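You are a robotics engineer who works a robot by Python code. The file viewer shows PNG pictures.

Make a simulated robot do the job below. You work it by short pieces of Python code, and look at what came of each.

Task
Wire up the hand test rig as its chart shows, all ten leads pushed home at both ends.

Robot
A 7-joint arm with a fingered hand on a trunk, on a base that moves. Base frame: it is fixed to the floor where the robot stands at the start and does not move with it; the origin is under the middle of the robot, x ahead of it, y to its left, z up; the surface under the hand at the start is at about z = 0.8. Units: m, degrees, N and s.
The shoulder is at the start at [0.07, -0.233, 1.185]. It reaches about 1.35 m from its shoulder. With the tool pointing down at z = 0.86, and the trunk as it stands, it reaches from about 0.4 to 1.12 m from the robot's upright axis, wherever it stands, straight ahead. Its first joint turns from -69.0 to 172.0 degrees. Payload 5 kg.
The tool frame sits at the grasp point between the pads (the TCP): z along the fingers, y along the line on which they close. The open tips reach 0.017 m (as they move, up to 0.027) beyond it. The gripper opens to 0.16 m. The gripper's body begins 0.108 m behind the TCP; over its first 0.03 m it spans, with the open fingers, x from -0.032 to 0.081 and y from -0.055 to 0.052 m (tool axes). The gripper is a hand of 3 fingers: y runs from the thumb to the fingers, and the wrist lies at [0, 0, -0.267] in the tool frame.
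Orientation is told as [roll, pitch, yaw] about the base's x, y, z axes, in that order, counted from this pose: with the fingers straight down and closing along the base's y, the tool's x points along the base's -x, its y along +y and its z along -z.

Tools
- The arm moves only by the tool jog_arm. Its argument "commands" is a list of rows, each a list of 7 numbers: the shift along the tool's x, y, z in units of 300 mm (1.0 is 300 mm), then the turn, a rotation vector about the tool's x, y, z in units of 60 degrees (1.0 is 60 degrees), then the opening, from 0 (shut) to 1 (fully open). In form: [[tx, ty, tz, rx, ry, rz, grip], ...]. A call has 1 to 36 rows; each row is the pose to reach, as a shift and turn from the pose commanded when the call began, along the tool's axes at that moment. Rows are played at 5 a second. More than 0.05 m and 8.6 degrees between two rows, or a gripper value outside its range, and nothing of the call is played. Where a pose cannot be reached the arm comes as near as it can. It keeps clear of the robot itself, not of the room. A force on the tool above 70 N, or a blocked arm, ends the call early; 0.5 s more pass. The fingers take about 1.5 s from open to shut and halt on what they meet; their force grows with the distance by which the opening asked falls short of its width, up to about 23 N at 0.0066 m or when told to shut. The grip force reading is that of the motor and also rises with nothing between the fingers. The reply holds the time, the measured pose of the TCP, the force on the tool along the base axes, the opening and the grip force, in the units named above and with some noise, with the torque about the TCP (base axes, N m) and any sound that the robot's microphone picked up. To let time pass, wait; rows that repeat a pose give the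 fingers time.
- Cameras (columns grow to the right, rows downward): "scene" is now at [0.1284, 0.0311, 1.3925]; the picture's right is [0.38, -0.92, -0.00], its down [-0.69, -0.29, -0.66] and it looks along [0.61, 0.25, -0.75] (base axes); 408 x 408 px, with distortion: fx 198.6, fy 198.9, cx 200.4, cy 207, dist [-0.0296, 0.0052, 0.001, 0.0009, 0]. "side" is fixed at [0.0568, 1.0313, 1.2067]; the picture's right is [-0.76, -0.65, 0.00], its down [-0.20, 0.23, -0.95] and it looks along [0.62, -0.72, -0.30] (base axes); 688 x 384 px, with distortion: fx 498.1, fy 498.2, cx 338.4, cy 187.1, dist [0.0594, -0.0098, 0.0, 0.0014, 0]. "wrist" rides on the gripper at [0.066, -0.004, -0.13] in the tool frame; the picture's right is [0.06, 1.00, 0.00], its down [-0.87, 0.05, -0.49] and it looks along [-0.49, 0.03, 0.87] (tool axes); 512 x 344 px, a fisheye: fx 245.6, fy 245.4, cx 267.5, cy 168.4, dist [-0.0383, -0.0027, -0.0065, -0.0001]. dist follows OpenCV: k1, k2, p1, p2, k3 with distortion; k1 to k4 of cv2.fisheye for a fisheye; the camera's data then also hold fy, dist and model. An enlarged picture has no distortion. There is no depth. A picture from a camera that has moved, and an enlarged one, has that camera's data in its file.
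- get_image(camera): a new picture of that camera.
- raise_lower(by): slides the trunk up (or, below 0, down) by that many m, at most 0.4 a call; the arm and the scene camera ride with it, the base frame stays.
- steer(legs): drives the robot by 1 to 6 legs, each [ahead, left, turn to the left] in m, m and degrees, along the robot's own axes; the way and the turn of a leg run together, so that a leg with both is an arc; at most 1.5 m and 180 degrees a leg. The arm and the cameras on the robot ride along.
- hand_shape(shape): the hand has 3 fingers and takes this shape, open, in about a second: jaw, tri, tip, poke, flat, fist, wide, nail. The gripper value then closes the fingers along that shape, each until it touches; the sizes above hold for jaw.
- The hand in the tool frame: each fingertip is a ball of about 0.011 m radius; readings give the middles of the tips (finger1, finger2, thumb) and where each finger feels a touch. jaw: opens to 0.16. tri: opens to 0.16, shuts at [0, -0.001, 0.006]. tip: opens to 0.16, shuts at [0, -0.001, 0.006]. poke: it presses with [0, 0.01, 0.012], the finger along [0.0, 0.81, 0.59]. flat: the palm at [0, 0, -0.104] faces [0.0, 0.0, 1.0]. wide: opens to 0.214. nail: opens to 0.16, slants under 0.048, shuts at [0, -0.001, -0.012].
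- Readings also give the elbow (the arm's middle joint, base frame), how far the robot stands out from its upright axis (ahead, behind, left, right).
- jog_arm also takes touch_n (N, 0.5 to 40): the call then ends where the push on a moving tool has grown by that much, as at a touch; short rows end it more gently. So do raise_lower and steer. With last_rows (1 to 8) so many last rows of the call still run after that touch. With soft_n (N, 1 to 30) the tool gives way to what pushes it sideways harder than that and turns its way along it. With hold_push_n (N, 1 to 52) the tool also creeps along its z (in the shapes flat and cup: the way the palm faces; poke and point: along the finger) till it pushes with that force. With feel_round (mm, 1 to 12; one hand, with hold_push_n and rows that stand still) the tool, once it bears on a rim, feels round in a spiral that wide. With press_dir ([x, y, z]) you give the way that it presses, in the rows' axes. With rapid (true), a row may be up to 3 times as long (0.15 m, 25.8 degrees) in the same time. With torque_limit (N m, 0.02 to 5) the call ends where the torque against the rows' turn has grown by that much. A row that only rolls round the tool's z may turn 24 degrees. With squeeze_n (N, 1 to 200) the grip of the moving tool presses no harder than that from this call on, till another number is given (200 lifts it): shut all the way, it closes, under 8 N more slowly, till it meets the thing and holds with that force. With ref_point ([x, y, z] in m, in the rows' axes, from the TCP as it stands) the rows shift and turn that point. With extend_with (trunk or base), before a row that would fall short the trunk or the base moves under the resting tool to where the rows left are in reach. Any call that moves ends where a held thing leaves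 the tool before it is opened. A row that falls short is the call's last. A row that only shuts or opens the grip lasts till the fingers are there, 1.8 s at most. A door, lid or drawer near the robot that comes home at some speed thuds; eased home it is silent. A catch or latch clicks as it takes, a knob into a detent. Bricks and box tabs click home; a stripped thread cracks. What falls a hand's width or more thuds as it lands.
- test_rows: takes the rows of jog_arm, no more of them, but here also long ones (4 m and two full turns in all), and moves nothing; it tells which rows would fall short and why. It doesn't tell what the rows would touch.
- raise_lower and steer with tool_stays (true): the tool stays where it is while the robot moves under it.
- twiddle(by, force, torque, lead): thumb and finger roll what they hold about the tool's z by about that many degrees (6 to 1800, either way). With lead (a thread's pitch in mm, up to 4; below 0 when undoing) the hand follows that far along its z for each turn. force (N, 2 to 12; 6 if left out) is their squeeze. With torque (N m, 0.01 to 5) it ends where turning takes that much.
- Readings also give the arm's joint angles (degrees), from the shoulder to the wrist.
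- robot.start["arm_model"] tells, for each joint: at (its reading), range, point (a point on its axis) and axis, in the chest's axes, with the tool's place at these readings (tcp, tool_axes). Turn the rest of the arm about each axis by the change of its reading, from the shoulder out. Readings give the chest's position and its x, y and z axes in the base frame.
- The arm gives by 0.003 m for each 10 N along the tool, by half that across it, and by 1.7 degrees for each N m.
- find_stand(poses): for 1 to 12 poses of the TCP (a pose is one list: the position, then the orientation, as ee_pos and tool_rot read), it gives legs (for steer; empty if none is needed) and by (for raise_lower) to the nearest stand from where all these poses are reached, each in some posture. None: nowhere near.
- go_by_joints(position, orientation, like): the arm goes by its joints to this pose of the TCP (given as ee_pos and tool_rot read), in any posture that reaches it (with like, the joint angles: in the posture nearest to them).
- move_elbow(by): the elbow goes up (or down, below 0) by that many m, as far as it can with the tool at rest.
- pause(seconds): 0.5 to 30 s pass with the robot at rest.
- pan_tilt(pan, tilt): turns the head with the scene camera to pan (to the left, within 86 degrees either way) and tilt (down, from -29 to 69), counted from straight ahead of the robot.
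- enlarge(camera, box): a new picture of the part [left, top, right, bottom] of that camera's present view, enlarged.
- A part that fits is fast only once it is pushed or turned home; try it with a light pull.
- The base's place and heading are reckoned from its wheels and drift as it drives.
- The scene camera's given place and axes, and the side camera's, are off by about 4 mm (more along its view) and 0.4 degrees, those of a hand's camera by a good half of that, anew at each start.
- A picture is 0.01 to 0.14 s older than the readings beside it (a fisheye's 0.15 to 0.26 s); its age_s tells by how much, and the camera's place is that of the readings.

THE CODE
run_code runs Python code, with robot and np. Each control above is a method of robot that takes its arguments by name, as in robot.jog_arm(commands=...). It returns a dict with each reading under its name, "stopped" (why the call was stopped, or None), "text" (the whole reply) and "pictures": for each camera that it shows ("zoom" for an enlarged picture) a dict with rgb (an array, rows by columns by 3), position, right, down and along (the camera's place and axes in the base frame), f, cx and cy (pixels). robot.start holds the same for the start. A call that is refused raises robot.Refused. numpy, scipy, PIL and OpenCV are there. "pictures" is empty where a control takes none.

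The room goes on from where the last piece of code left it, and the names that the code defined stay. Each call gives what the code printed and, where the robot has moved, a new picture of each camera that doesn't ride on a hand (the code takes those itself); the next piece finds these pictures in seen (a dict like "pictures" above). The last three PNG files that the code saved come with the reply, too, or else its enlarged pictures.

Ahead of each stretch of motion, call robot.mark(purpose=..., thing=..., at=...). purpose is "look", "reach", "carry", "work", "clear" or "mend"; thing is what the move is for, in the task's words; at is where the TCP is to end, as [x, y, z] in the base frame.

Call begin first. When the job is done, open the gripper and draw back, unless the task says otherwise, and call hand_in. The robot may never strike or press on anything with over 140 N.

Request:
begin()

```text
The code runs in /workdir/runs/start0.
time_s: 0.0
ee_pos: [0.4187, 0.4144, 1.0776]
tool_rot: [0.0, 0.1, 0.1]
ft_force: [0.4, 0.0, -0.4]
torque: [0.06, -0.01, -0.02]
finger_gap: 0.1601
grasp_force: 0.1
shape: jaw
fingertips: [[0.0145, 0.0903, 0.0075], [-0.0148, 0.0906, 0.0069], [0.0005, -0.092, 0.0055]]
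joint angles: [120.8, -19.8, -83.2, 93.2, -83.7, 28.3, 116.3]
elbow: [0.5113, -0.0093, 1.4537]
trunk travel left (down, up): [-0.575, 0.365]
robot x, y, heading: [-0.0007, -0.0012, 0.1]
stands out: [0.614, 0.28, 0.517, 0.321]
chest position: [0.0045, 0.0006, 1.1843]
chest axes: [[1.0, 0.0, -0.0036], [0.0, 1.0, -0.0005], [0.0036, 0.0005, 1.0]]
head pan, tilt: [22.5, 48.3]
at 0 s; pictures: scene, side
```

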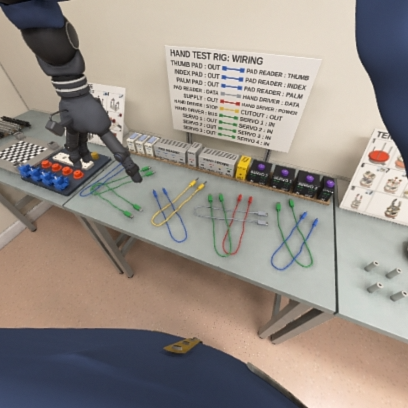

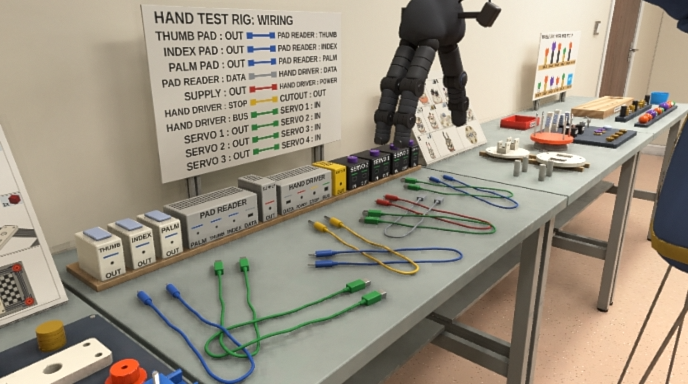

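```python
import json
print(robot.start.keys())
print(robot.start['text'] if 'text' in robot.start else '')
print(robot.start['arm_model'])
for k,v in robot.start['pictures'].items():
    print(k,{a:b for a,b in v.items() if a!='rgb'})
from PIL import Image
def save(p,name):
    Image.fromarray(np.asarray(p['rgb']).astype(np.uint8)).save(name)
r=robot.enlarge(camera='side',box=[140,0,350,190]); print(r['text']); print({a:b for a,b in r['pictures']['zoom'].items() if a!='rgb'}, r['pictures']['zoom']['rgb'].shape); save(r['pictures']['zoom'],'a.png')
r=robot.enlarge(camera='side',box=[60,170,260,300]); save(r['pictures']['zoom'],'b.png')
r=robot.enlarge(camera='side',box=[230,120,430,250]); save(r['pictures']['zoom'],'c.png')
```

```text
dict_keys(['stopped', 'text', 'time_s', 'ee_pos', 'tool_rot', 'ft_force', 'torque', 'finger_gap', 'grasp_force', 'shape', 'fingertips', 'joint angles', 'elbow', 'trunk travel left (down, up)', 'robot x, y, heading', 'stands out', 'chest position', 'chest axes', 'head pan, tilt', 'pictures', 'arm_model'])
time_s: 0.0
ee_pos: [0.4187, 0.4144, 1.0776]
tool_rot: [0.0, 0.1, 0.1]
ft_force: [0.4, 0.0, -0.4]
torque: [0.06, -0.01, -0.02]
finger_gap: 0.1601
grasp_force: 0.1
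shape: jaw
fingertips: [[0.0145, 0.0903, 0.0075], [-0.0148, 0.0906, 0.0069], [0.0005, -0.092, 0.0055]]
joint angles: [120.8, -19.8, -83.2, 93.2, -83.7, 28.3, 116.3]
elbow: [0.5113, -0.0093, 1.4537]
trunk travel left (down, up): [-0.575, 0.365]
robot x, y, heading: [-0.0007, -0.0012, 0.1]
stands out: [0.614, 0.28, 0.517, 0.321]
chest position: [0.0045, 0.0006, 1.1843]
chest axes: [[1.0, 0.0, -0.0036], [0.0, 1.0, -0.0005], [0.0036, 0.0005, 1.0]]
head pan, tilt: [22.5, 48.3]
{'at': [120.76, -19.78, -83.22, 93.24, -83.7, 28.32, 116.34], 'range': [[-66.0, 170.0], [-23.0, 147.0], [-147.0, 147.0], [2.0, 144.0], [-84.0, 84.0], [-115.0, 115.0], [-172.0, 172.0]], 'point': [[0.0657, -0.1458, 0.0007], [0.0657, -0.2338, 0.0007], [0.2016, -0.1768, 0.0823], [0.5057, -0.0086, 0.27], [0.3682, 0.3937, 0.2463], [0.4087, 0.4136, 0.1636], [0.4091, 0.4136, 0.1086]], 'axis': [[0.0, -1.0, -0.0005], [0.5146, 0.0004, -0.8575], [0.8069, 0.3382, 0.4844], [-0.4767, -0.1116, 0.872], [0.7859, 0.3905, 0.4796], [-0.4439, 0.8961, -0.0022], [0.0063, 0.0006, -1.0]], 'slides': [False, False, False, False, False, False, False], 'tcp': [0.4104, 0.4138, -0.1031], 'tool_axes': [[-1.0, -0.0002, -0.0063], [-0.0002, 1.0, 0.0006], [0.0063, 0.0006, -1.0]]}
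scene {'position': array([0.1284, 0.0311, 1.3925]), 'right': array([ 3.830e-01, -9.237e-01, -9.000e-04]), 'down': array([-0.6919, -0.2862, -0.6628]), 'along': array([ 0.612 ,  0.2545, -0.7488]), 'f': 198.6, 'cx': 200.4, 'cy': 207.0, 'fy': 198.9, 'dist': array([-0.0296,  0.0052,  0.001 ,  0.0009,  0.    ]), 'model': 'radial', 'age_s': 0.024}
wrist {'position': array([0.3518, 0.41  , 1.2086]), 'right': array([-6.20e-02,  9.98e-01, -6.00e-04]), 'down': array([0.8693, 0.0543, 0.4913]), 'along': array([ 0.4905,  0.03  , -0.8709]), 'f': 245.6, 'cx': 267.5, 'cy': 168.4, 'fy': 245.4, 'dist': array([-0.0383, -0.0027, -0.0065, -0.0001]), 'model': 'fisheye', 'age_s': 0.198}
side {'position': array([0.0568, 1.0313, 1.2067]), 'right': array([-0.7596, -0.6503,  0.    ]), 'down': array([-0.195 ,  0.2278, -0.954 ]), 'along': array([ 0.6204, -0.7247, -0.2999]), 'f': 498.1, 'cx': 338.4, 'cy': 187.1, 'fy': 498.2, 'dist': array([ 0.0594, -0.0098,  0.    ,  0.0014,  0.    ]), 'model': 'radial', 'age_s': 0.033}
2.03 times; it has an f, cx and cy of its own
{'position': array([0.0568, 1.0313, 1.2067]), 'right': array([-0.7596, -0.6503,  0.    ]), 'down': array([-0.195 ,  0.2278, -0.954 ]), 'along': array([ 0.6204, -0.7247, -0.2999]), 'f': 1010.5, 'cx': 531.9, 'cy': 376.3, 'age_s': 0.033} (382, 688, 3)
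at 0 s; pictures: a.png, b.png, c.png
```

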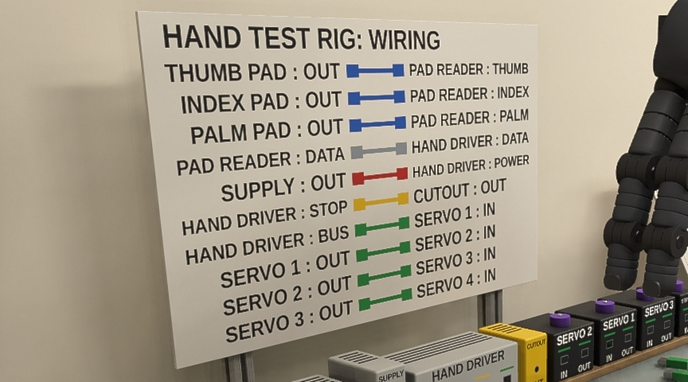

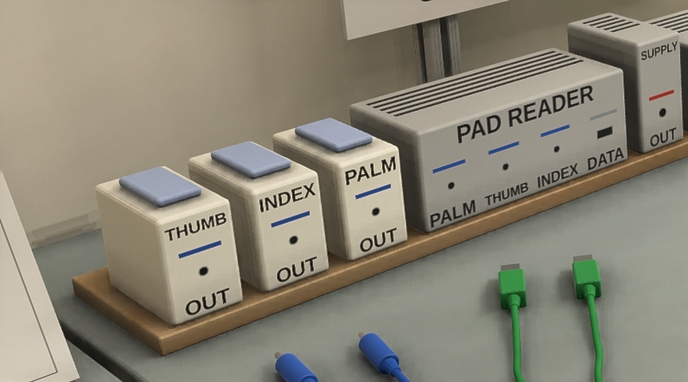

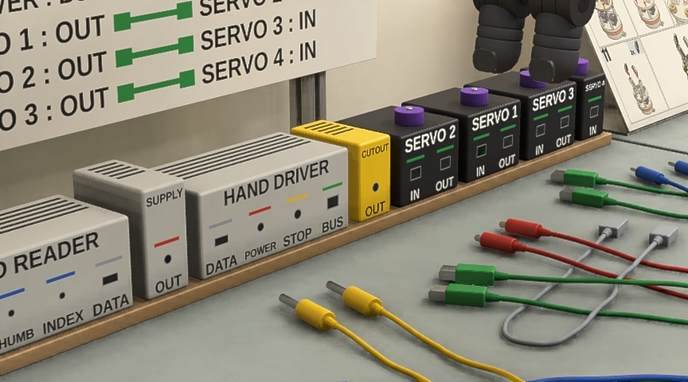

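```python
r=robot.enlarge(camera='scene',box=[70,120,210,260]); print(r['text']); print({a:b for a,b in r['pictures']['zoom'].items() if a!='rgb'}, r['pictures']['zoom']['rgb'].shape); save(r['pictures']['zoom'],'a.png')
r=robot.enlarge(camera='scene',box=[200,140,340,280]); save(r['pictures']['zoom'],'b.png')
r=robot.get_image(camera='wrist'); save(r['pictures']['wrist'],'c.png')
```

```text
2.86 times; it has an f, cx and cy of its own
{'position': array([0.1284, 0.0311, 1.3925]), 'right': array([ 3.830e-01, -9.237e-01, -9.000e-04]), 'down': array([-0.6919, -0.2862, -0.6628]), 'along': array([ 0.612 ,  0.2545, -0.7488]), 'f': 567.9, 'cx': 380.2, 'cy': 254.0, 'age_s': 0.024} (408, 408, 3)
at 0 s; pictures: a.png, b.png, c.png
```

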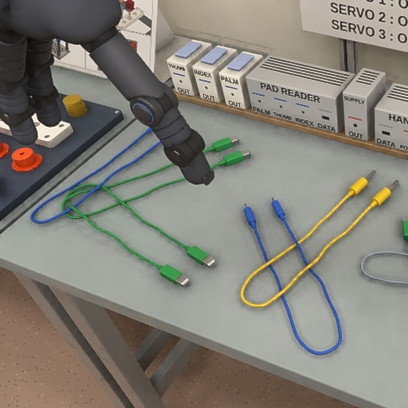

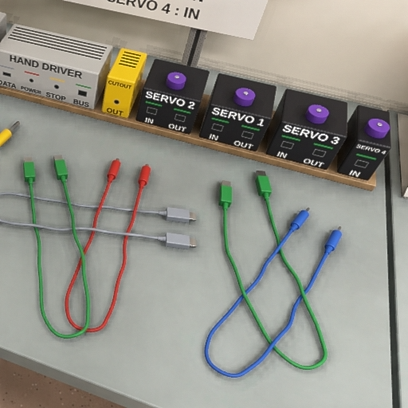

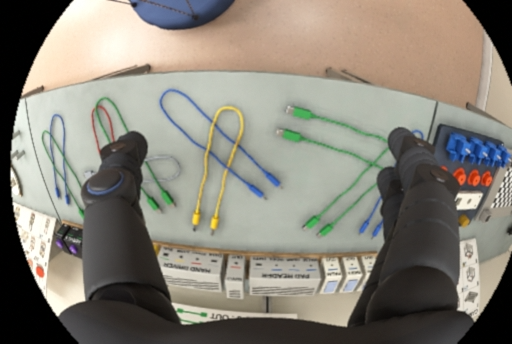

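```python
import cv2, pickle
PICS={}
def zoom(cam,box,name,scale=2):
    r=robot.enlarge(camera=cam,box=box); p=r['pictures']['zoom']; PICS[name]=p
    im=Image.fromarray(np.asarray(p['rgb']).astype(np.uint8))
    im=im.resize((im.width*scale,im.height*scale),Image.LANCZOS); im.save(name+'.png'); p['scale']=scale
    return p
def ray(p,u,v):
    if 'dist' in p and p.get('dist') is not None:
        K=np.array([[p['f'],0,p['cx']],[0,p.get('fy',p['f']),p['cy']],[0,0,1.]])
        pt=np.array([[[u,v]]],float)
        if p['model']=='fisheye': x,y=cv2.fisheye.undistortPoints(pt,K,np.array(p['dist'],float))[0,0]
        else: x,y=cv2.undistortPoints(pt,K,np.array(p['dist'],float))[0,0]
    else:
        x=(u-p['cx'])/p['f']; y=(v-p['cy'])/p['f']
    d=np.array(p['right'])*x+np.array(p['down'])*y+np.array(p['along'])
    return np.array(p['position'],float), d/np.linalg.norm(d)
def proj(p,X):
    X=np.atleast_2d(X)-np.array(p['position'])
    c=np.stack([X@p['right'],X@p['down'],X@p['along']],1)
    if 'dist' in p and p.get('dist') is not None:
        K=np.array([[p['f'],0,p['cx']],[0,p.get('fy',p['f']),p['cy']],[0,0,1.]])
        if p['model']=='fisheye': return cv2.fisheye.projectPoints(c[None],np.zeros(3),np.zeros(3),K,np.array(p['dist'],float))[0][0]
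        return cv2.projectPoints(c,np.zeros(3),np.zeros(3),K,np.array(p['dist'],float))[0][:,0]
    return np.stack([p['cx']+p['f']*c[:,0]/c[:,2],p['cy']+p['f']*c[:,1]/c[:,2]],1)
def tri(rays):
    A=np.zeros((3,3));b=np.zeros(3)
    for o,d in rays:
        M=np.eye(3)-np.outer(d,d);A+=M;b+=M@o
    X=np.linalg.solve(A,b)
    return X,[float(np.linalg.norm(np.cross(X-o,d))) for o,d in rays]
def onz(p,u,v,z):
    o,d=ray(p,u,v); return o+d*(z-o[2])/d[2]
def onx(p,u,v,x):
    o,d=ray(p,u,v); return o+d*(x-o[0])/d[0]
zoom('scene',[120,120,188,188],'s1'); zoom('scene',[185,135,253,203],'s2'); zoom('scene',[245,145,340,225],'s3')
```

```text
at 0 s; pictures: s1.png, s2.png, s3.png
```

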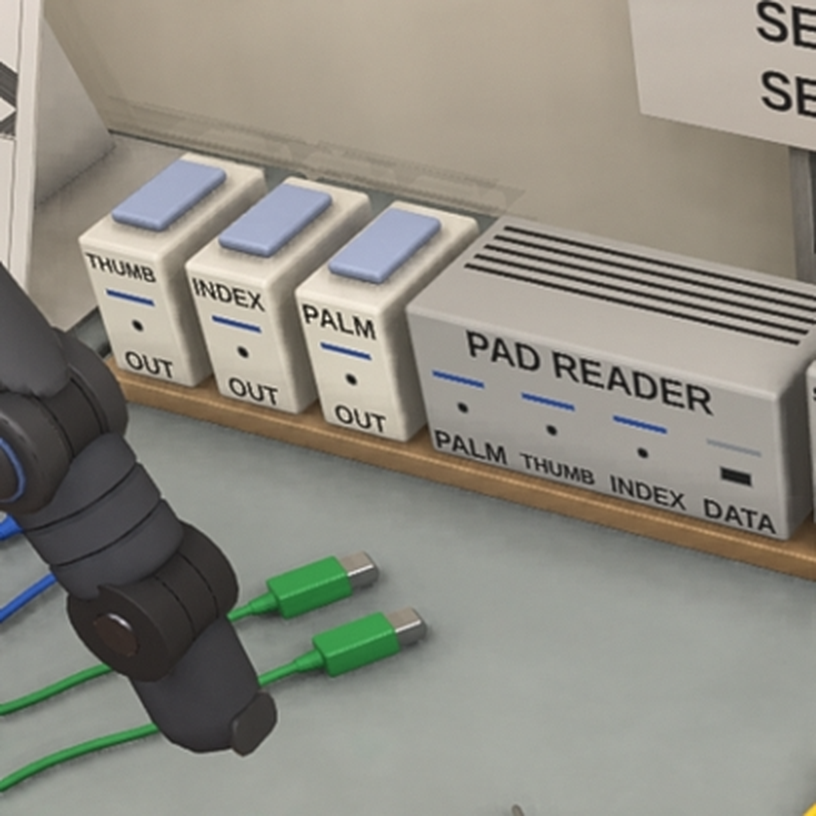

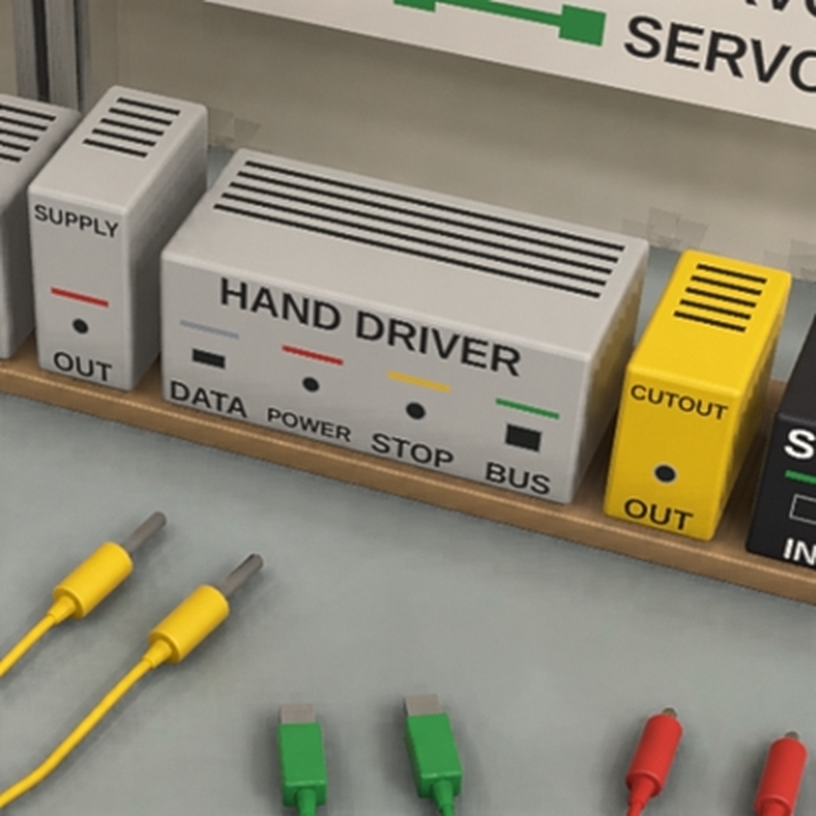

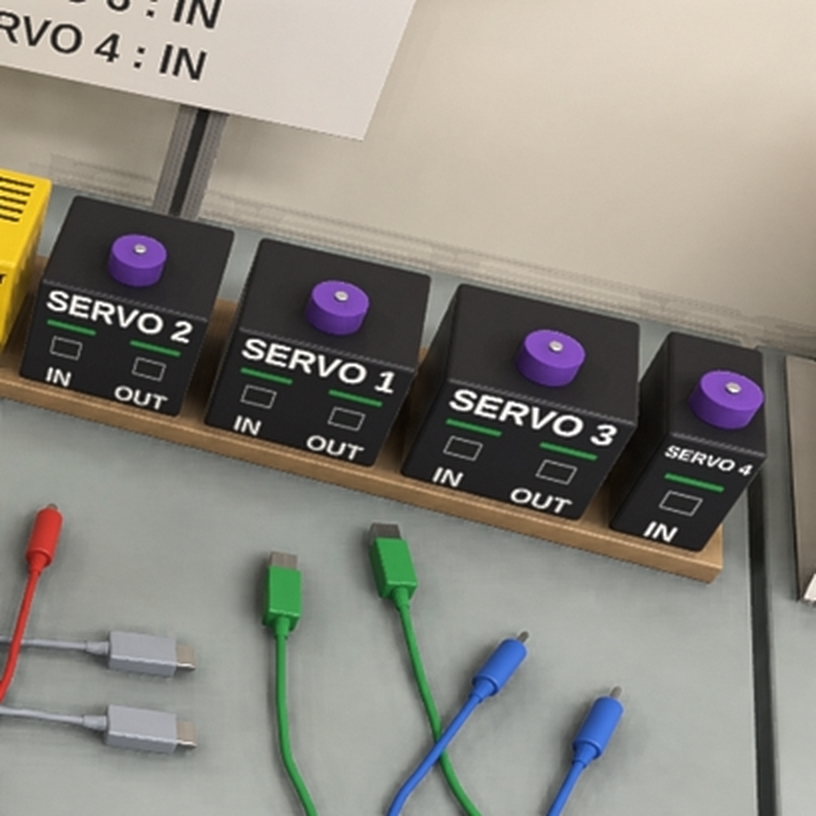

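```python
zoom('side',[85,215,200,290],'d1'); zoom('side',[185,175,300,250],'d2'); zoom('side',[305,140,420,215],'d3')
```

```text
at 0 s; pictures: d1.png, d2.png, d3.png
```

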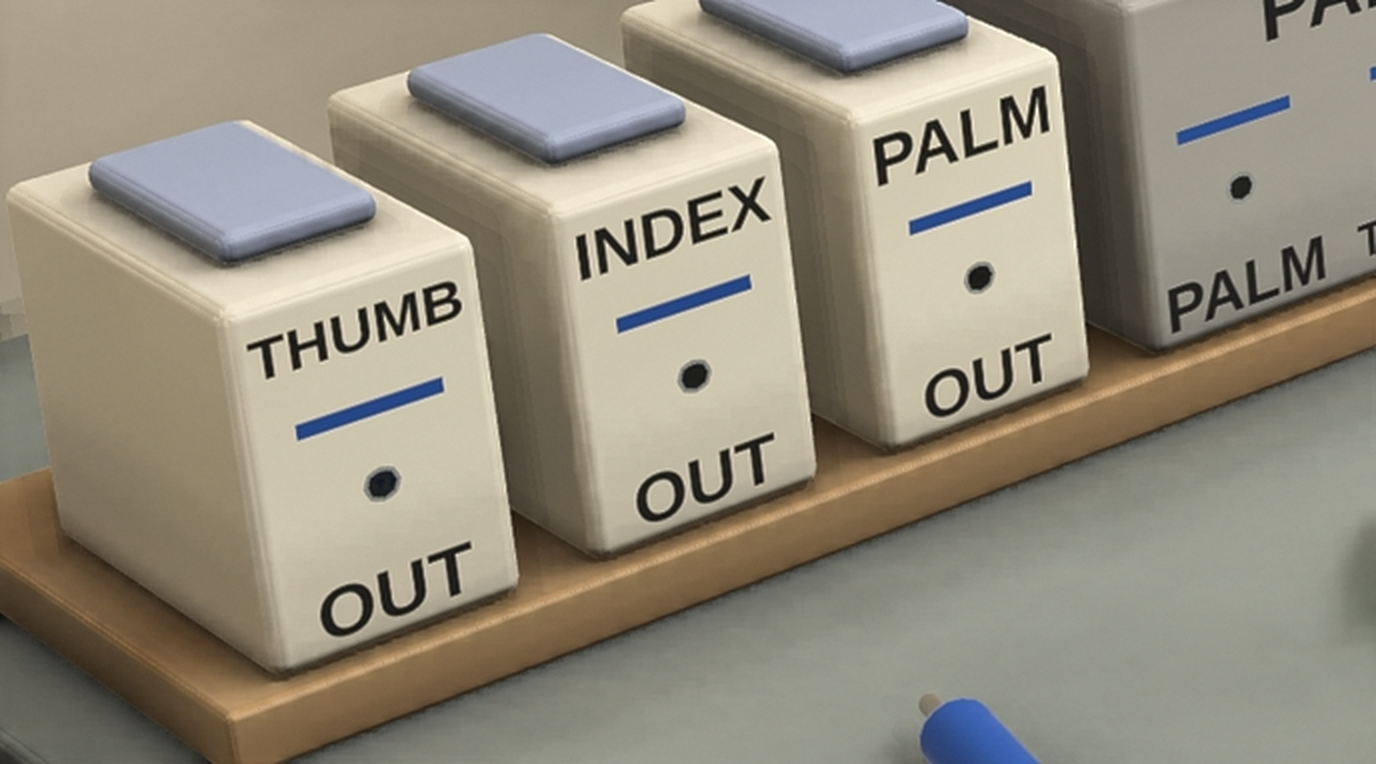

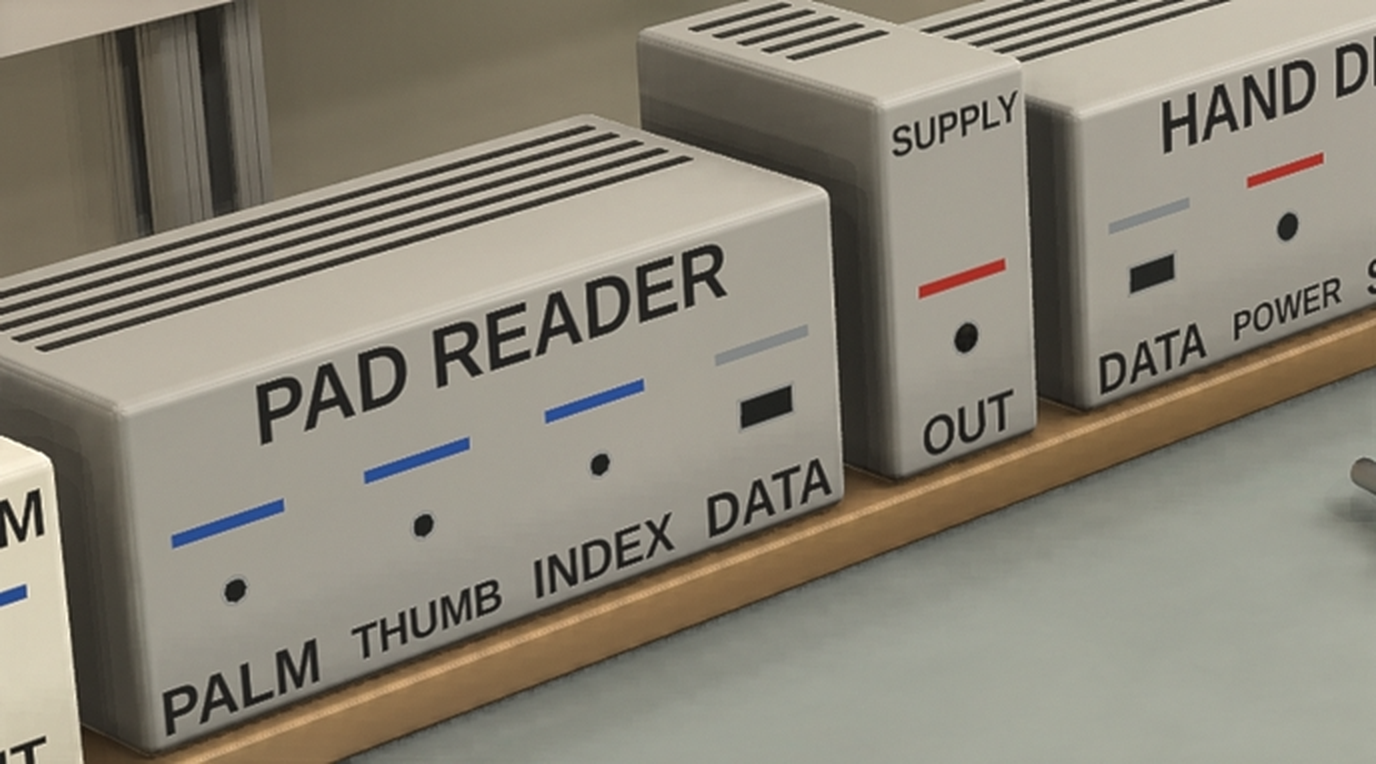

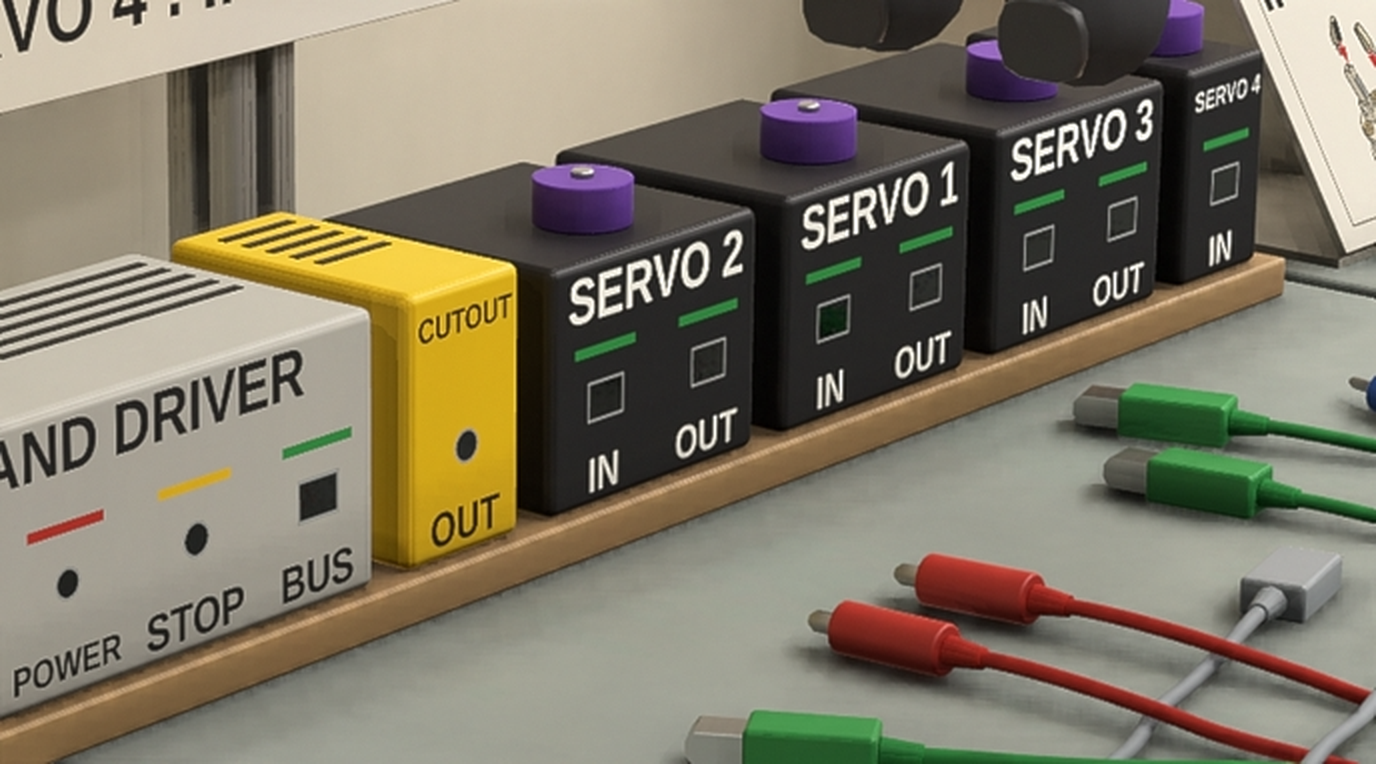

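```python
def R2(name,u,v):
    p=PICS[name]; s=p['scale']; return ray(p,(u+.5)/s-.5,(v+.5)/s-.5)
obs={'TH':[('s1',138,325),('d1',382,483)],'IX':[('s1',243,352),('d1',694,376)],'PA':[('s1',351,379),('d1',980,277)],
'R_PA':[('s1',463,407),('d2',235,590)],'R_TH':[('s1',552,430),('d2',423,525)],'R_IX':[('s1',642,453),('d2',600,464)],'R_DATA':[('s1',736,477),('d2',766,407)],
'SUP':[('s2',81,326),('d2',966,337)],'D_DATA':[('s2',208,358),('d2',1152,274)],'D_POW':[('s2',311,384),('d3',67,583)],'D_STOP':[('s2',416,410),('d3',196,539)],'D_BUS':[('s2',523,438),('d3',318,497)],'CUT':[('s2',665,474),('d3',466,445)],
'S2I':[('s3',66,348),('d3',605,397)],'S2O':[('s3',149,369),('d3',708,362)],'S1I':[('s3',259,396),('d3',833,319)],'S1O':[('s3',346,419),('d3',926,287)],'S3I':[('s3',462,448),('d3',1039,247)],'S3O':[('s3',555,472),('d3',1123,219)],'S4I':[('s3',681,503),('d3',1224,183)]}
SO={}
np.set_printoptions(precision=4,suppress=True,linewidth=160)
for k,o in obs.items():
    X,e=tri([R2(*a) for a in o]); SO[k]=X; print(k,X,np.round(e,4))
zoom('scene',[70,145,160,235],'s4'); zoom('side',[120,245,400,384],'d4'); zoom('side',[290,160,530,290],'d5')
```

```text
TH [0.8234 0.7036 0.8417] [0.0008 0.0008]
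IX [0.8229 0.6499 0.8418] [0.0009 0.0009]
PA [0.8223 0.596  0.8422] [0.0008 0.0008]
R_PA [0.8222 0.5421 0.8423] [0.0009 0.0009]
R_TH [0.822  0.5002 0.8423] [0.001 0.001]
R_IX [0.8213 0.4586 0.8426] [0.001 0.001]
R_DATA [0.8214 0.4166 0.8424] [0.0011 0.0011]
SUP [0.8212 0.3627 0.8427] [0.0011 0.0011]
D_DATA [0.8207 0.3092 0.8429] [0.001 0.001]
D_POW [0.8208 0.2672 0.843 ] [0.0012 0.0012]
D_STOP [0.8206 0.2254 0.8431] [0.0011 0.0011]
D_BUS [0.8203 0.1837 0.8431] [0.0013 0.0013]
CUT [0.82   0.1299 0.8433] [0.0014 0.0014]
S2I [0.8199 0.0763 0.8435] [0.0013 0.0013]
S2O [0.8197 0.0344 0.8435] [0.0013 0.0013]
S1I [ 0.8197 -0.0195  0.8436] [0.0012 0.0012]
S1O [ 0.819  -0.0609  0.8438] [0.0014 0.0014]
S3I [ 0.8185 -0.1143  0.8442] [0.0014 0.0014]
S3O [ 0.8181 -0.156   0.8441] [0.0014 0.0014]
S4I [ 0.819  -0.2107  0.844 ] [0.0016 0.0016]
at 0 s; pictures: s4.png, d4.png, d5.png
```

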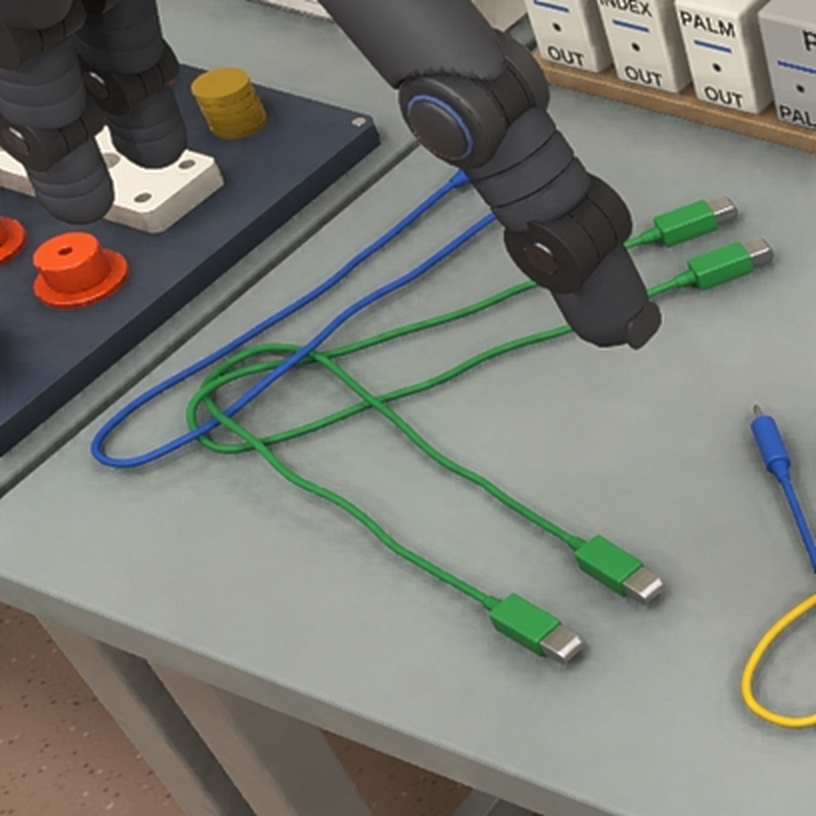

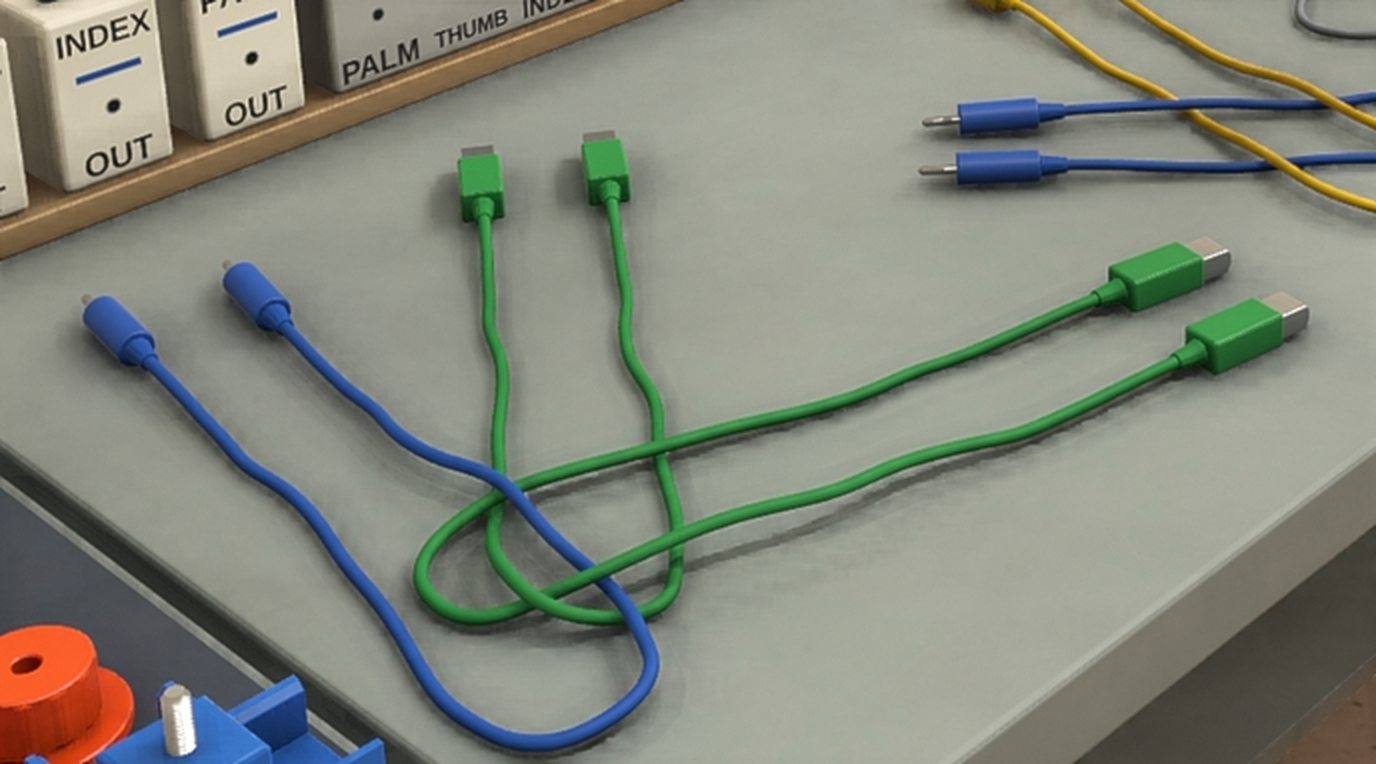

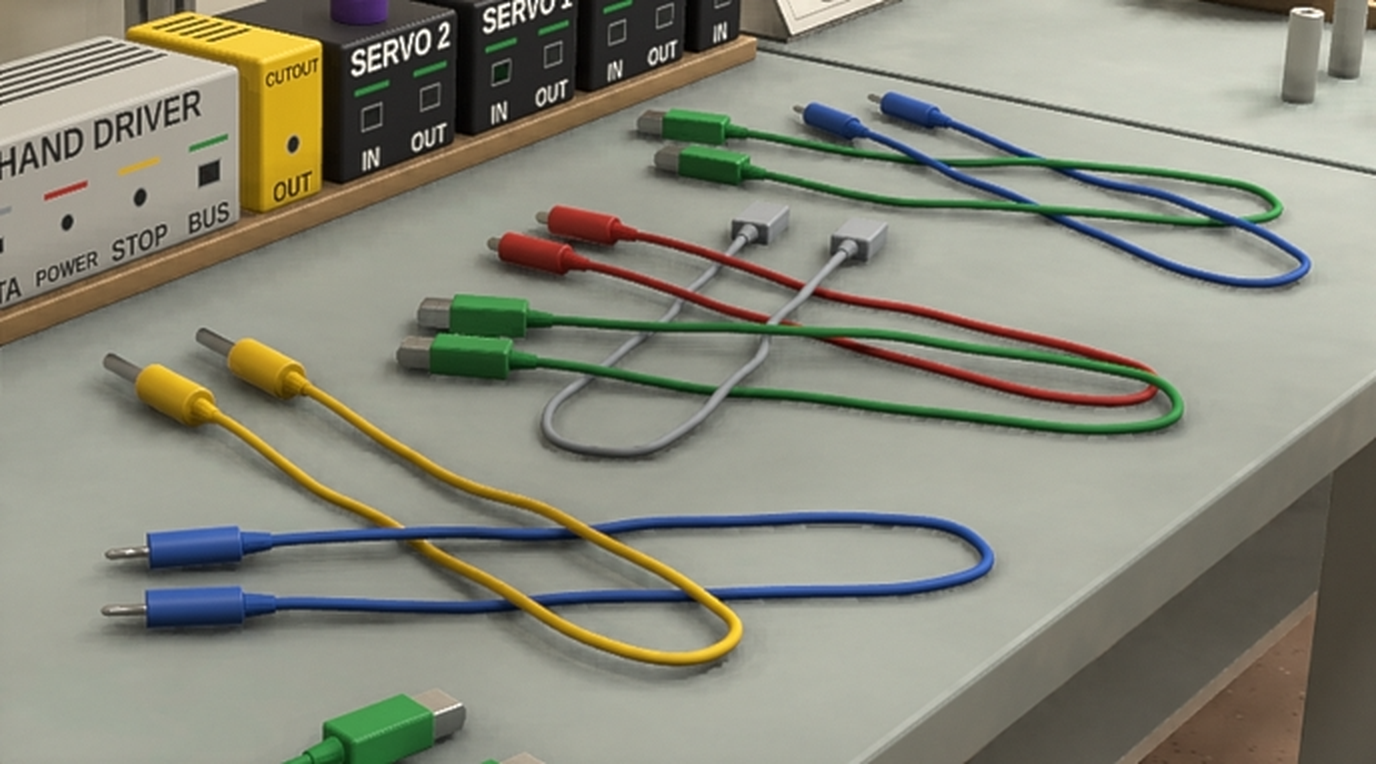

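```python
zoom('wrist',[180,170,300,250],'w1'); zoom('wrist',[270,90,400,250],'w2'); zoom('side',[360,60,480,160],'d6')
for n in ['w1','w2']: print({a:b for a,b in PICS[n].items() if a!='rgb'})
```

```text
{'position': array([0.3518, 0.41  , 1.2086]), 'right': array([-0.062 ,  0.998 , -0.0006]), 'down': array([0.8693, 0.0543, 0.4913]), 'along': array([ 0.4905,  0.03  , -0.8709]), 'f': 965.2, 'cx': 377.8, 'cy': 76.1, 'age_s': 0.198, 'scale': 2}
{'position': array([0.3518, 0.41  , 1.2086]), 'right': array([-0.062 ,  0.998 , -0.0006]), 'down': array([0.8693, 0.0543, 0.4913]), 'along': array([ 0.4905,  0.03  , -0.8709]), 'f': 663.2, 'cx': 40.3, 'cy': 250.2, 'age_s': 0.198, 'scale': 2}
at 0 s; pictures: w1.png, w2.png, d6.png
```

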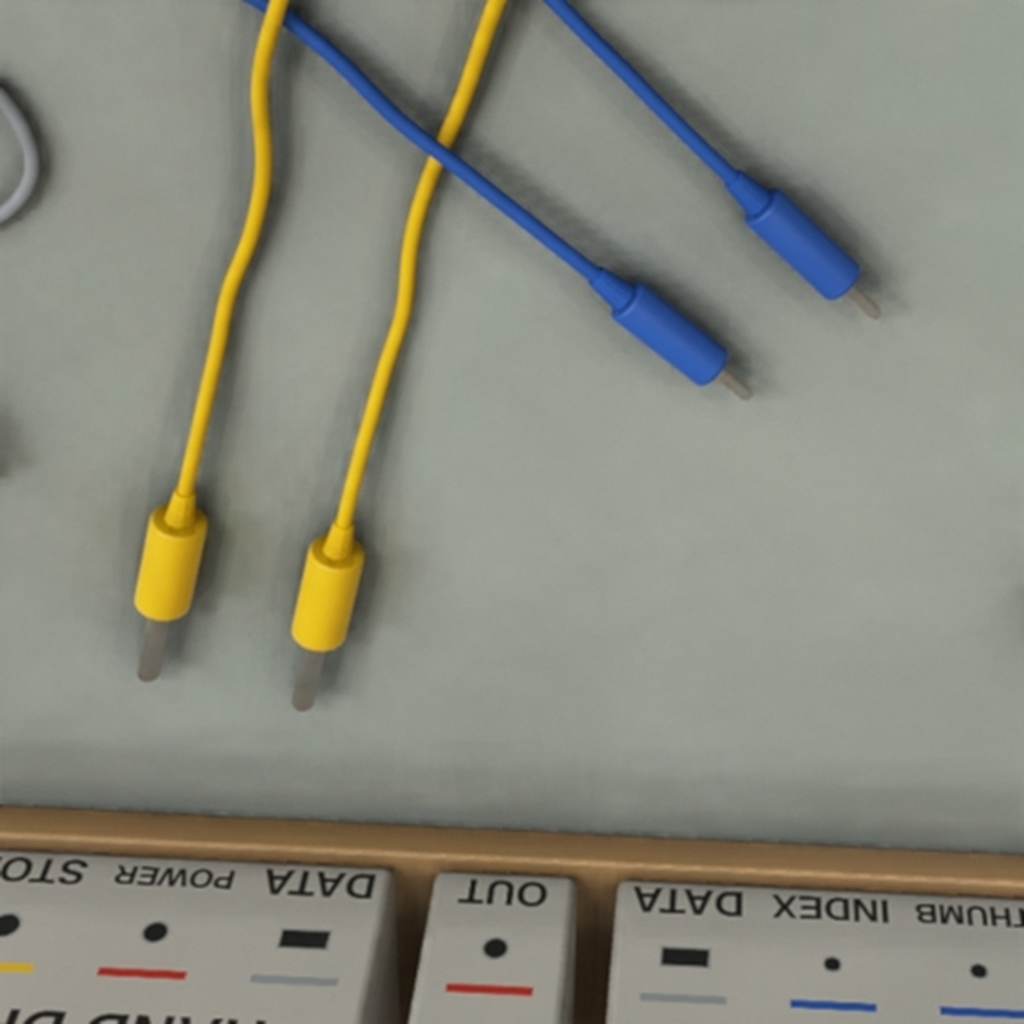

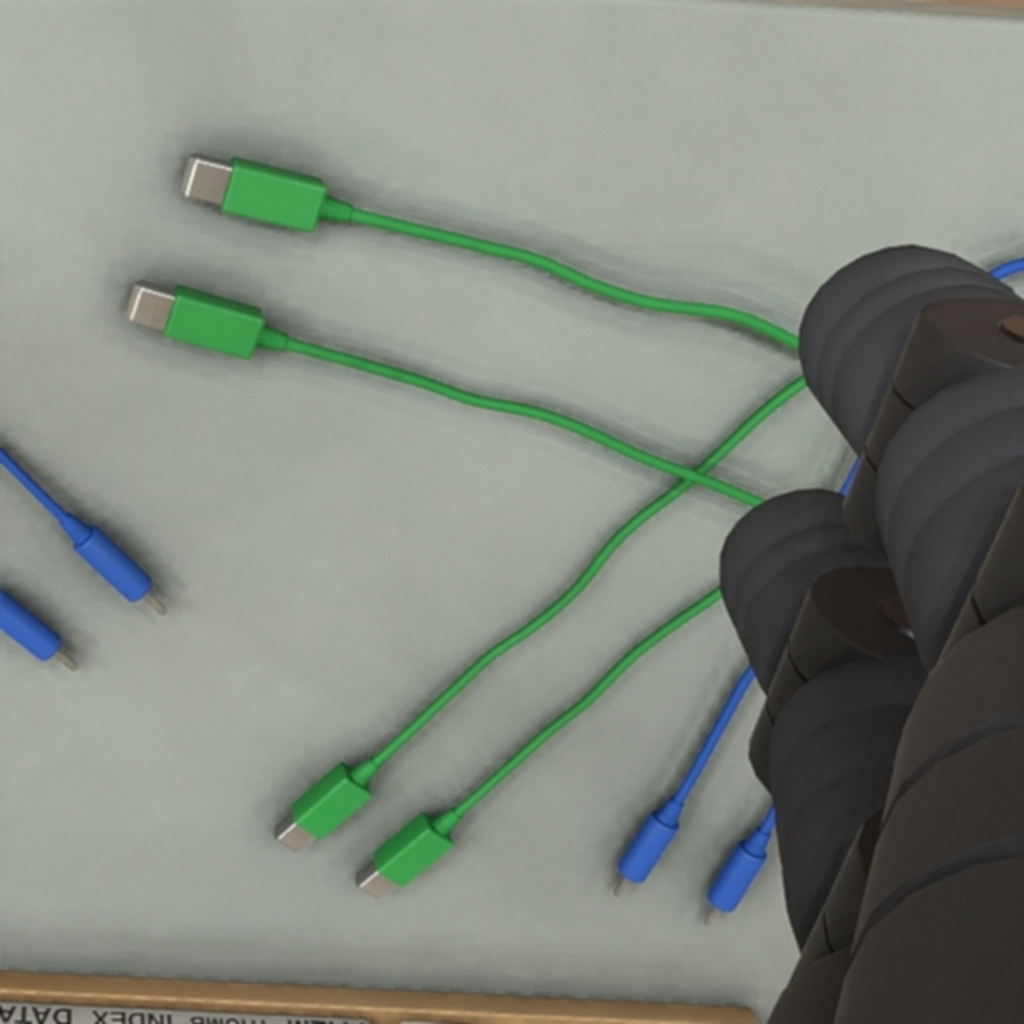

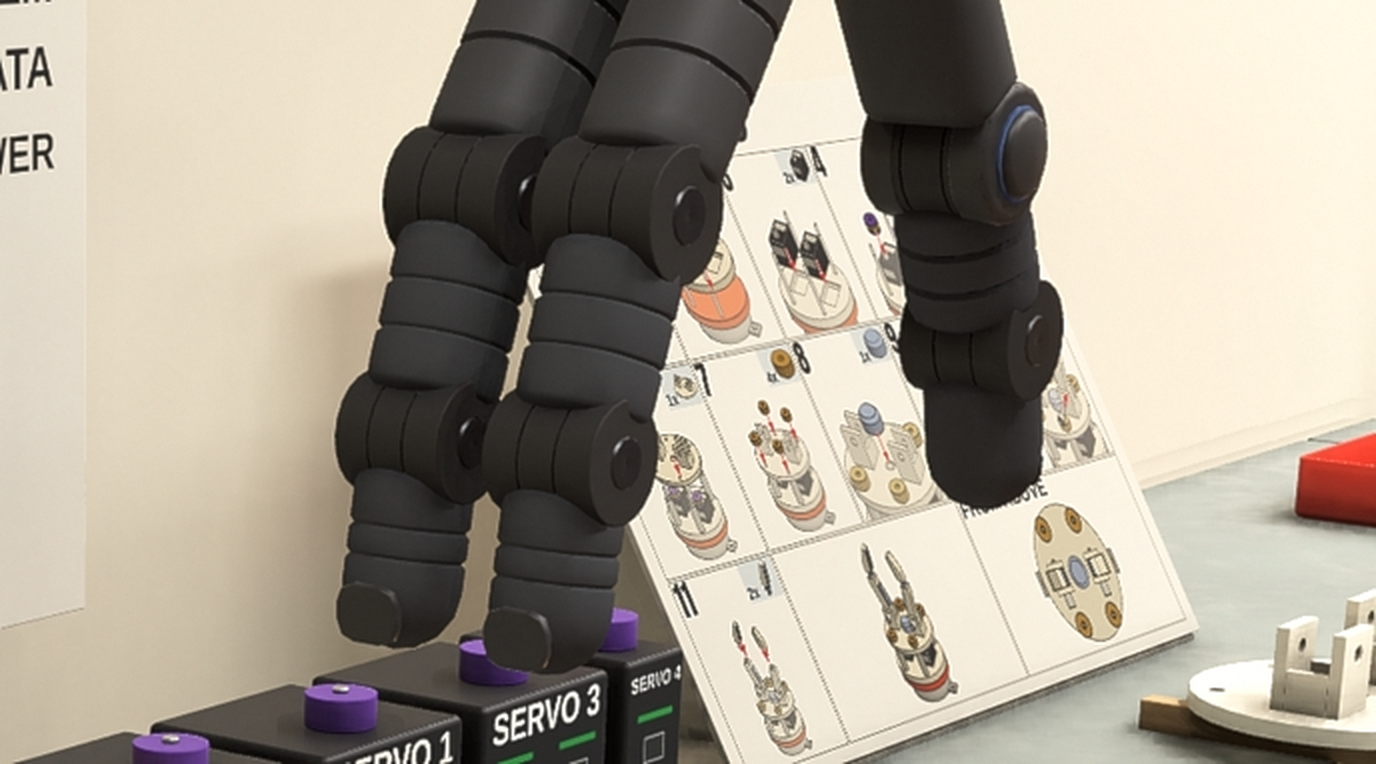

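```python
def T(*obs):
    X,e=tri([R2(*a) for a in obs]); return X,np.round(e,4)
print('Y tips',T(('w1',147,678),('d5',199,333),('s2',259,559)),T(('w1',302,708),('d5',107,359),('s2',162,517)))
print('Y tips ds',T(('d5',199,333),('s2',259,559)),T(('d5',107,359),('s2',162,517)))
print('B2 tips',T(('w1',750,397),('d5',105,554)),T(('w1',879,317),('d5',101,611)))
print('sock',T(('w1',495,948),('d2',966,337),('s2',81,326)),T(('w1',495,948),('d2',966,337)),T(('w1',495,948),('s2',81,326)))
def Z(name,u,v,z):
    o,d=R2(name,u,v); return o+d*(z-o[2])/d[2]
def D(name,a,b,z): return round(float(np.linalg.norm(Z(name,*a,z)-Z(name,*b,z)))*1000,1)
z=.807
print('blue body len',D('w1',(626,299),(714,369),z),'w',D('w1',(612,317),(640,284),z),'pin',D('w1',(714,369),(750,397),z))
print('yel body len',D('w1',(338,545),(319,641),z),'w',D('w1',(300,595),(354,605),z),'pin',D('w1',(319,641),(302,711),z),'pin w',D('w1',(296,680),(320,684),z))
print('green len',D('w2',(326,180),(233,158),.814),'w',D('w2',(326,180),(314,231),.814),'pin',D('w2',(232,162),(190,154),.812),'pin w',D('w2',(232,162),(221,206),.812))
def X_(name,u,v,x):
    o,d=R2(name,u,v); return o+d*(x-o[0])/d[0]
for n,pts in {'BUS':('d3',[(299,486),(336,473),(336,508),(299,521)]),'DATA':('d2',[(740,402),(792,386),(792,412),(741,428)]),'TH':('d1',[(382,468),(382,498)]),'SUP':('d2',[(966,322),(966,353)]),'CUT':('d3',[(466,430),(466,461)]),'top':('d2',[(830,190),(843,497),(1022,62)]),'board':('d1',[(232,715),(240,764)]),'servo':('d3',[(555,275),(555,513)])}.items():
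    print(n,[X_(pts[0],*q,.821) for q in pts[1]])
```

```text
Y tips (array([0.7554, 0.2628, 0.8106]), array([0.0013, 0.0016, 0.0016])) (array([0.7638, 0.3054, 0.8105]), array([0.0014, 0.0014, 0.0017]))
Y tips ds (array([0.7554, 0.262 , 0.8108]), array([0.0015, 0.0015])) (array([0.7637, 0.3045, 0.8106]), array([0.0014, 0.0014]))
B2 tips (array([0.648 , 0.4267, 0.8102]), array([0.0003, 0.0003])) (array([0.6209, 0.4571, 0.8104]), array([0.0001, 0.0001]))
sock (array([0.8211, 0.3635, 0.8427]), array([0.0012, 0.0012, 0.0014])) (array([0.819 , 0.3651, 0.8446]), array([0.0003, 0.0003])) (array([0.8248, 0.3644, 0.8391]), array([0.0005, 0.0005]))
blue body len 30.5 w 12.3 pin 12.7
yel body len 35.8 w 14.9 pin 27.9 pin w 6.8
green len 29.1 w 15.9 pin 12.9 pin w 13.7
BUS [array([0.821 , 0.1905, 0.8484]), array([0.821 , 0.1775, 0.8485]), array([0.821 , 0.1776, 0.8398]), array([0.821 , 0.1907, 0.8398])]
DATA [array([0.821 , 0.4241, 0.8467]), array([0.821 , 0.4106, 0.8464]), array([0.821 , 0.411 , 0.8408]), array([0.821 , 0.4242, 0.8412])]
TH [array([0.821 , 0.7046, 0.8462]), array([0.821 , 0.7053, 0.8412])]
SUP [array([0.821 , 0.3635, 0.8473]), array([0.821 , 0.3638, 0.8405])]
CUT [array([0.821 , 0.1301, 0.8482]), array([0.821 , 0.1301, 0.8403])]
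top [array([0.821 , 0.3981, 0.8851]), array([0.821 , 0.3989, 0.8186]), array([0.821 , 0.3449, 0.9   ])]
board [array([0.821 , 0.7334, 0.8138]), array([0.821 , 0.7334, 0.8051])]
servo [array([0.821 , 0.0963, 0.8802]), array([0.821 , 0.0957, 0.8186])]
at 0 s; pictures: none, as the robot has not moved
```

```python
import time
from PIL import ImageDraw
def snap(cam):
    return robot.get_image(camera=cam)['pictures'][cam]
def zoom_at(cam,X,half,base=None):
    # enlarged picture around 3D point X, half = half box in px of the full picture
    b=base if base is not None else snap(cam)
    u,v=proj(b,X)[0]; H,W=b['rgb'].shape[:2]
    hx,hy=(half,half) if np.isscalar(half) else half
    box=[int(round(max(0,u-hx))),int(round(max(0,v-hy))),int(round(min(W,u+hx))),int(round(min(H,v+hy)))]
    return robot.enlarge(camera=cam,box=box)['pictures']['zoom']
def ortho(pics,x0,x1,y0,y1,z,res):
    xs=np.arange(x1,x0,-res); ys=np.arange(y1,y0,-res)
    XX,YY=np.meshgrid(xs,ys,indexing='ij'); P=np.stack([XX,YY,np.full_like(XX,z)],-1).reshape(-1,3)
    out=np.zeros(XX.shape+(3,),np.uint8); best=np.full(XX.shape,-1e9)
    for p in pics:
        uv=proj(p,P).reshape(XX.shape+(2,)).astype(np.float32); H,W=p['rgb'].shape[:2]
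        m=np.minimum(np.minimum(uv[...,0],W-1-uv[...,0]),np.minimum(uv[...,1],H-1-uv[...,1]))
        im=cv2.remap(np.asarray(p['rgb']).astype(np.uint8),uv[...,0],uv[...,1],cv2.INTER_CUBIC)
        k=(m>0)&(m>best); out[k]=im[k]; best[k]=m[k]
    return out
def grid(img,x1,y1,res,step=.05):
    im=Image.fromarray(img); d=ImageDraw.Draw(im)
    for x in np.arange(np.floor(x1/step)*step,x1-img.shape[0]*res,-step):
        v=(x1-x)/res; d.line([(0,v),(12,v)],fill=(255,255,255)); d.text((14,v-5),'%.2f'%x,fill=(255,255,255))
    for y in np.arange(np.floor(y1/step)*step,y1-img.shape[1]*res,-step):
        u=(y1-y)/res; d.line([(u,0),(u,12)],fill=(255,255,255)); d.text((u-10,13),'%.2f'%y,fill=(255,255,255))
    return im
def survey(name='map',cam='scene',ys=np.arange(-.2,.8,.14),half=40):
    b=snap(cam); ps=[]
    for x in (.5,.63,.76):
        for y in ys:
            try: ps.append(zoom_at(cam,[x,y,.81],half,b))
            except Exception as e: pass
    img=ortho(ps,.38,.88,-.3,.85,.81,.0007); grid(img,.88,.85,.0007).save(name+'.png'); return ps
MAP0=survey()
```

```text
at 0 s; pictures: map.png
```

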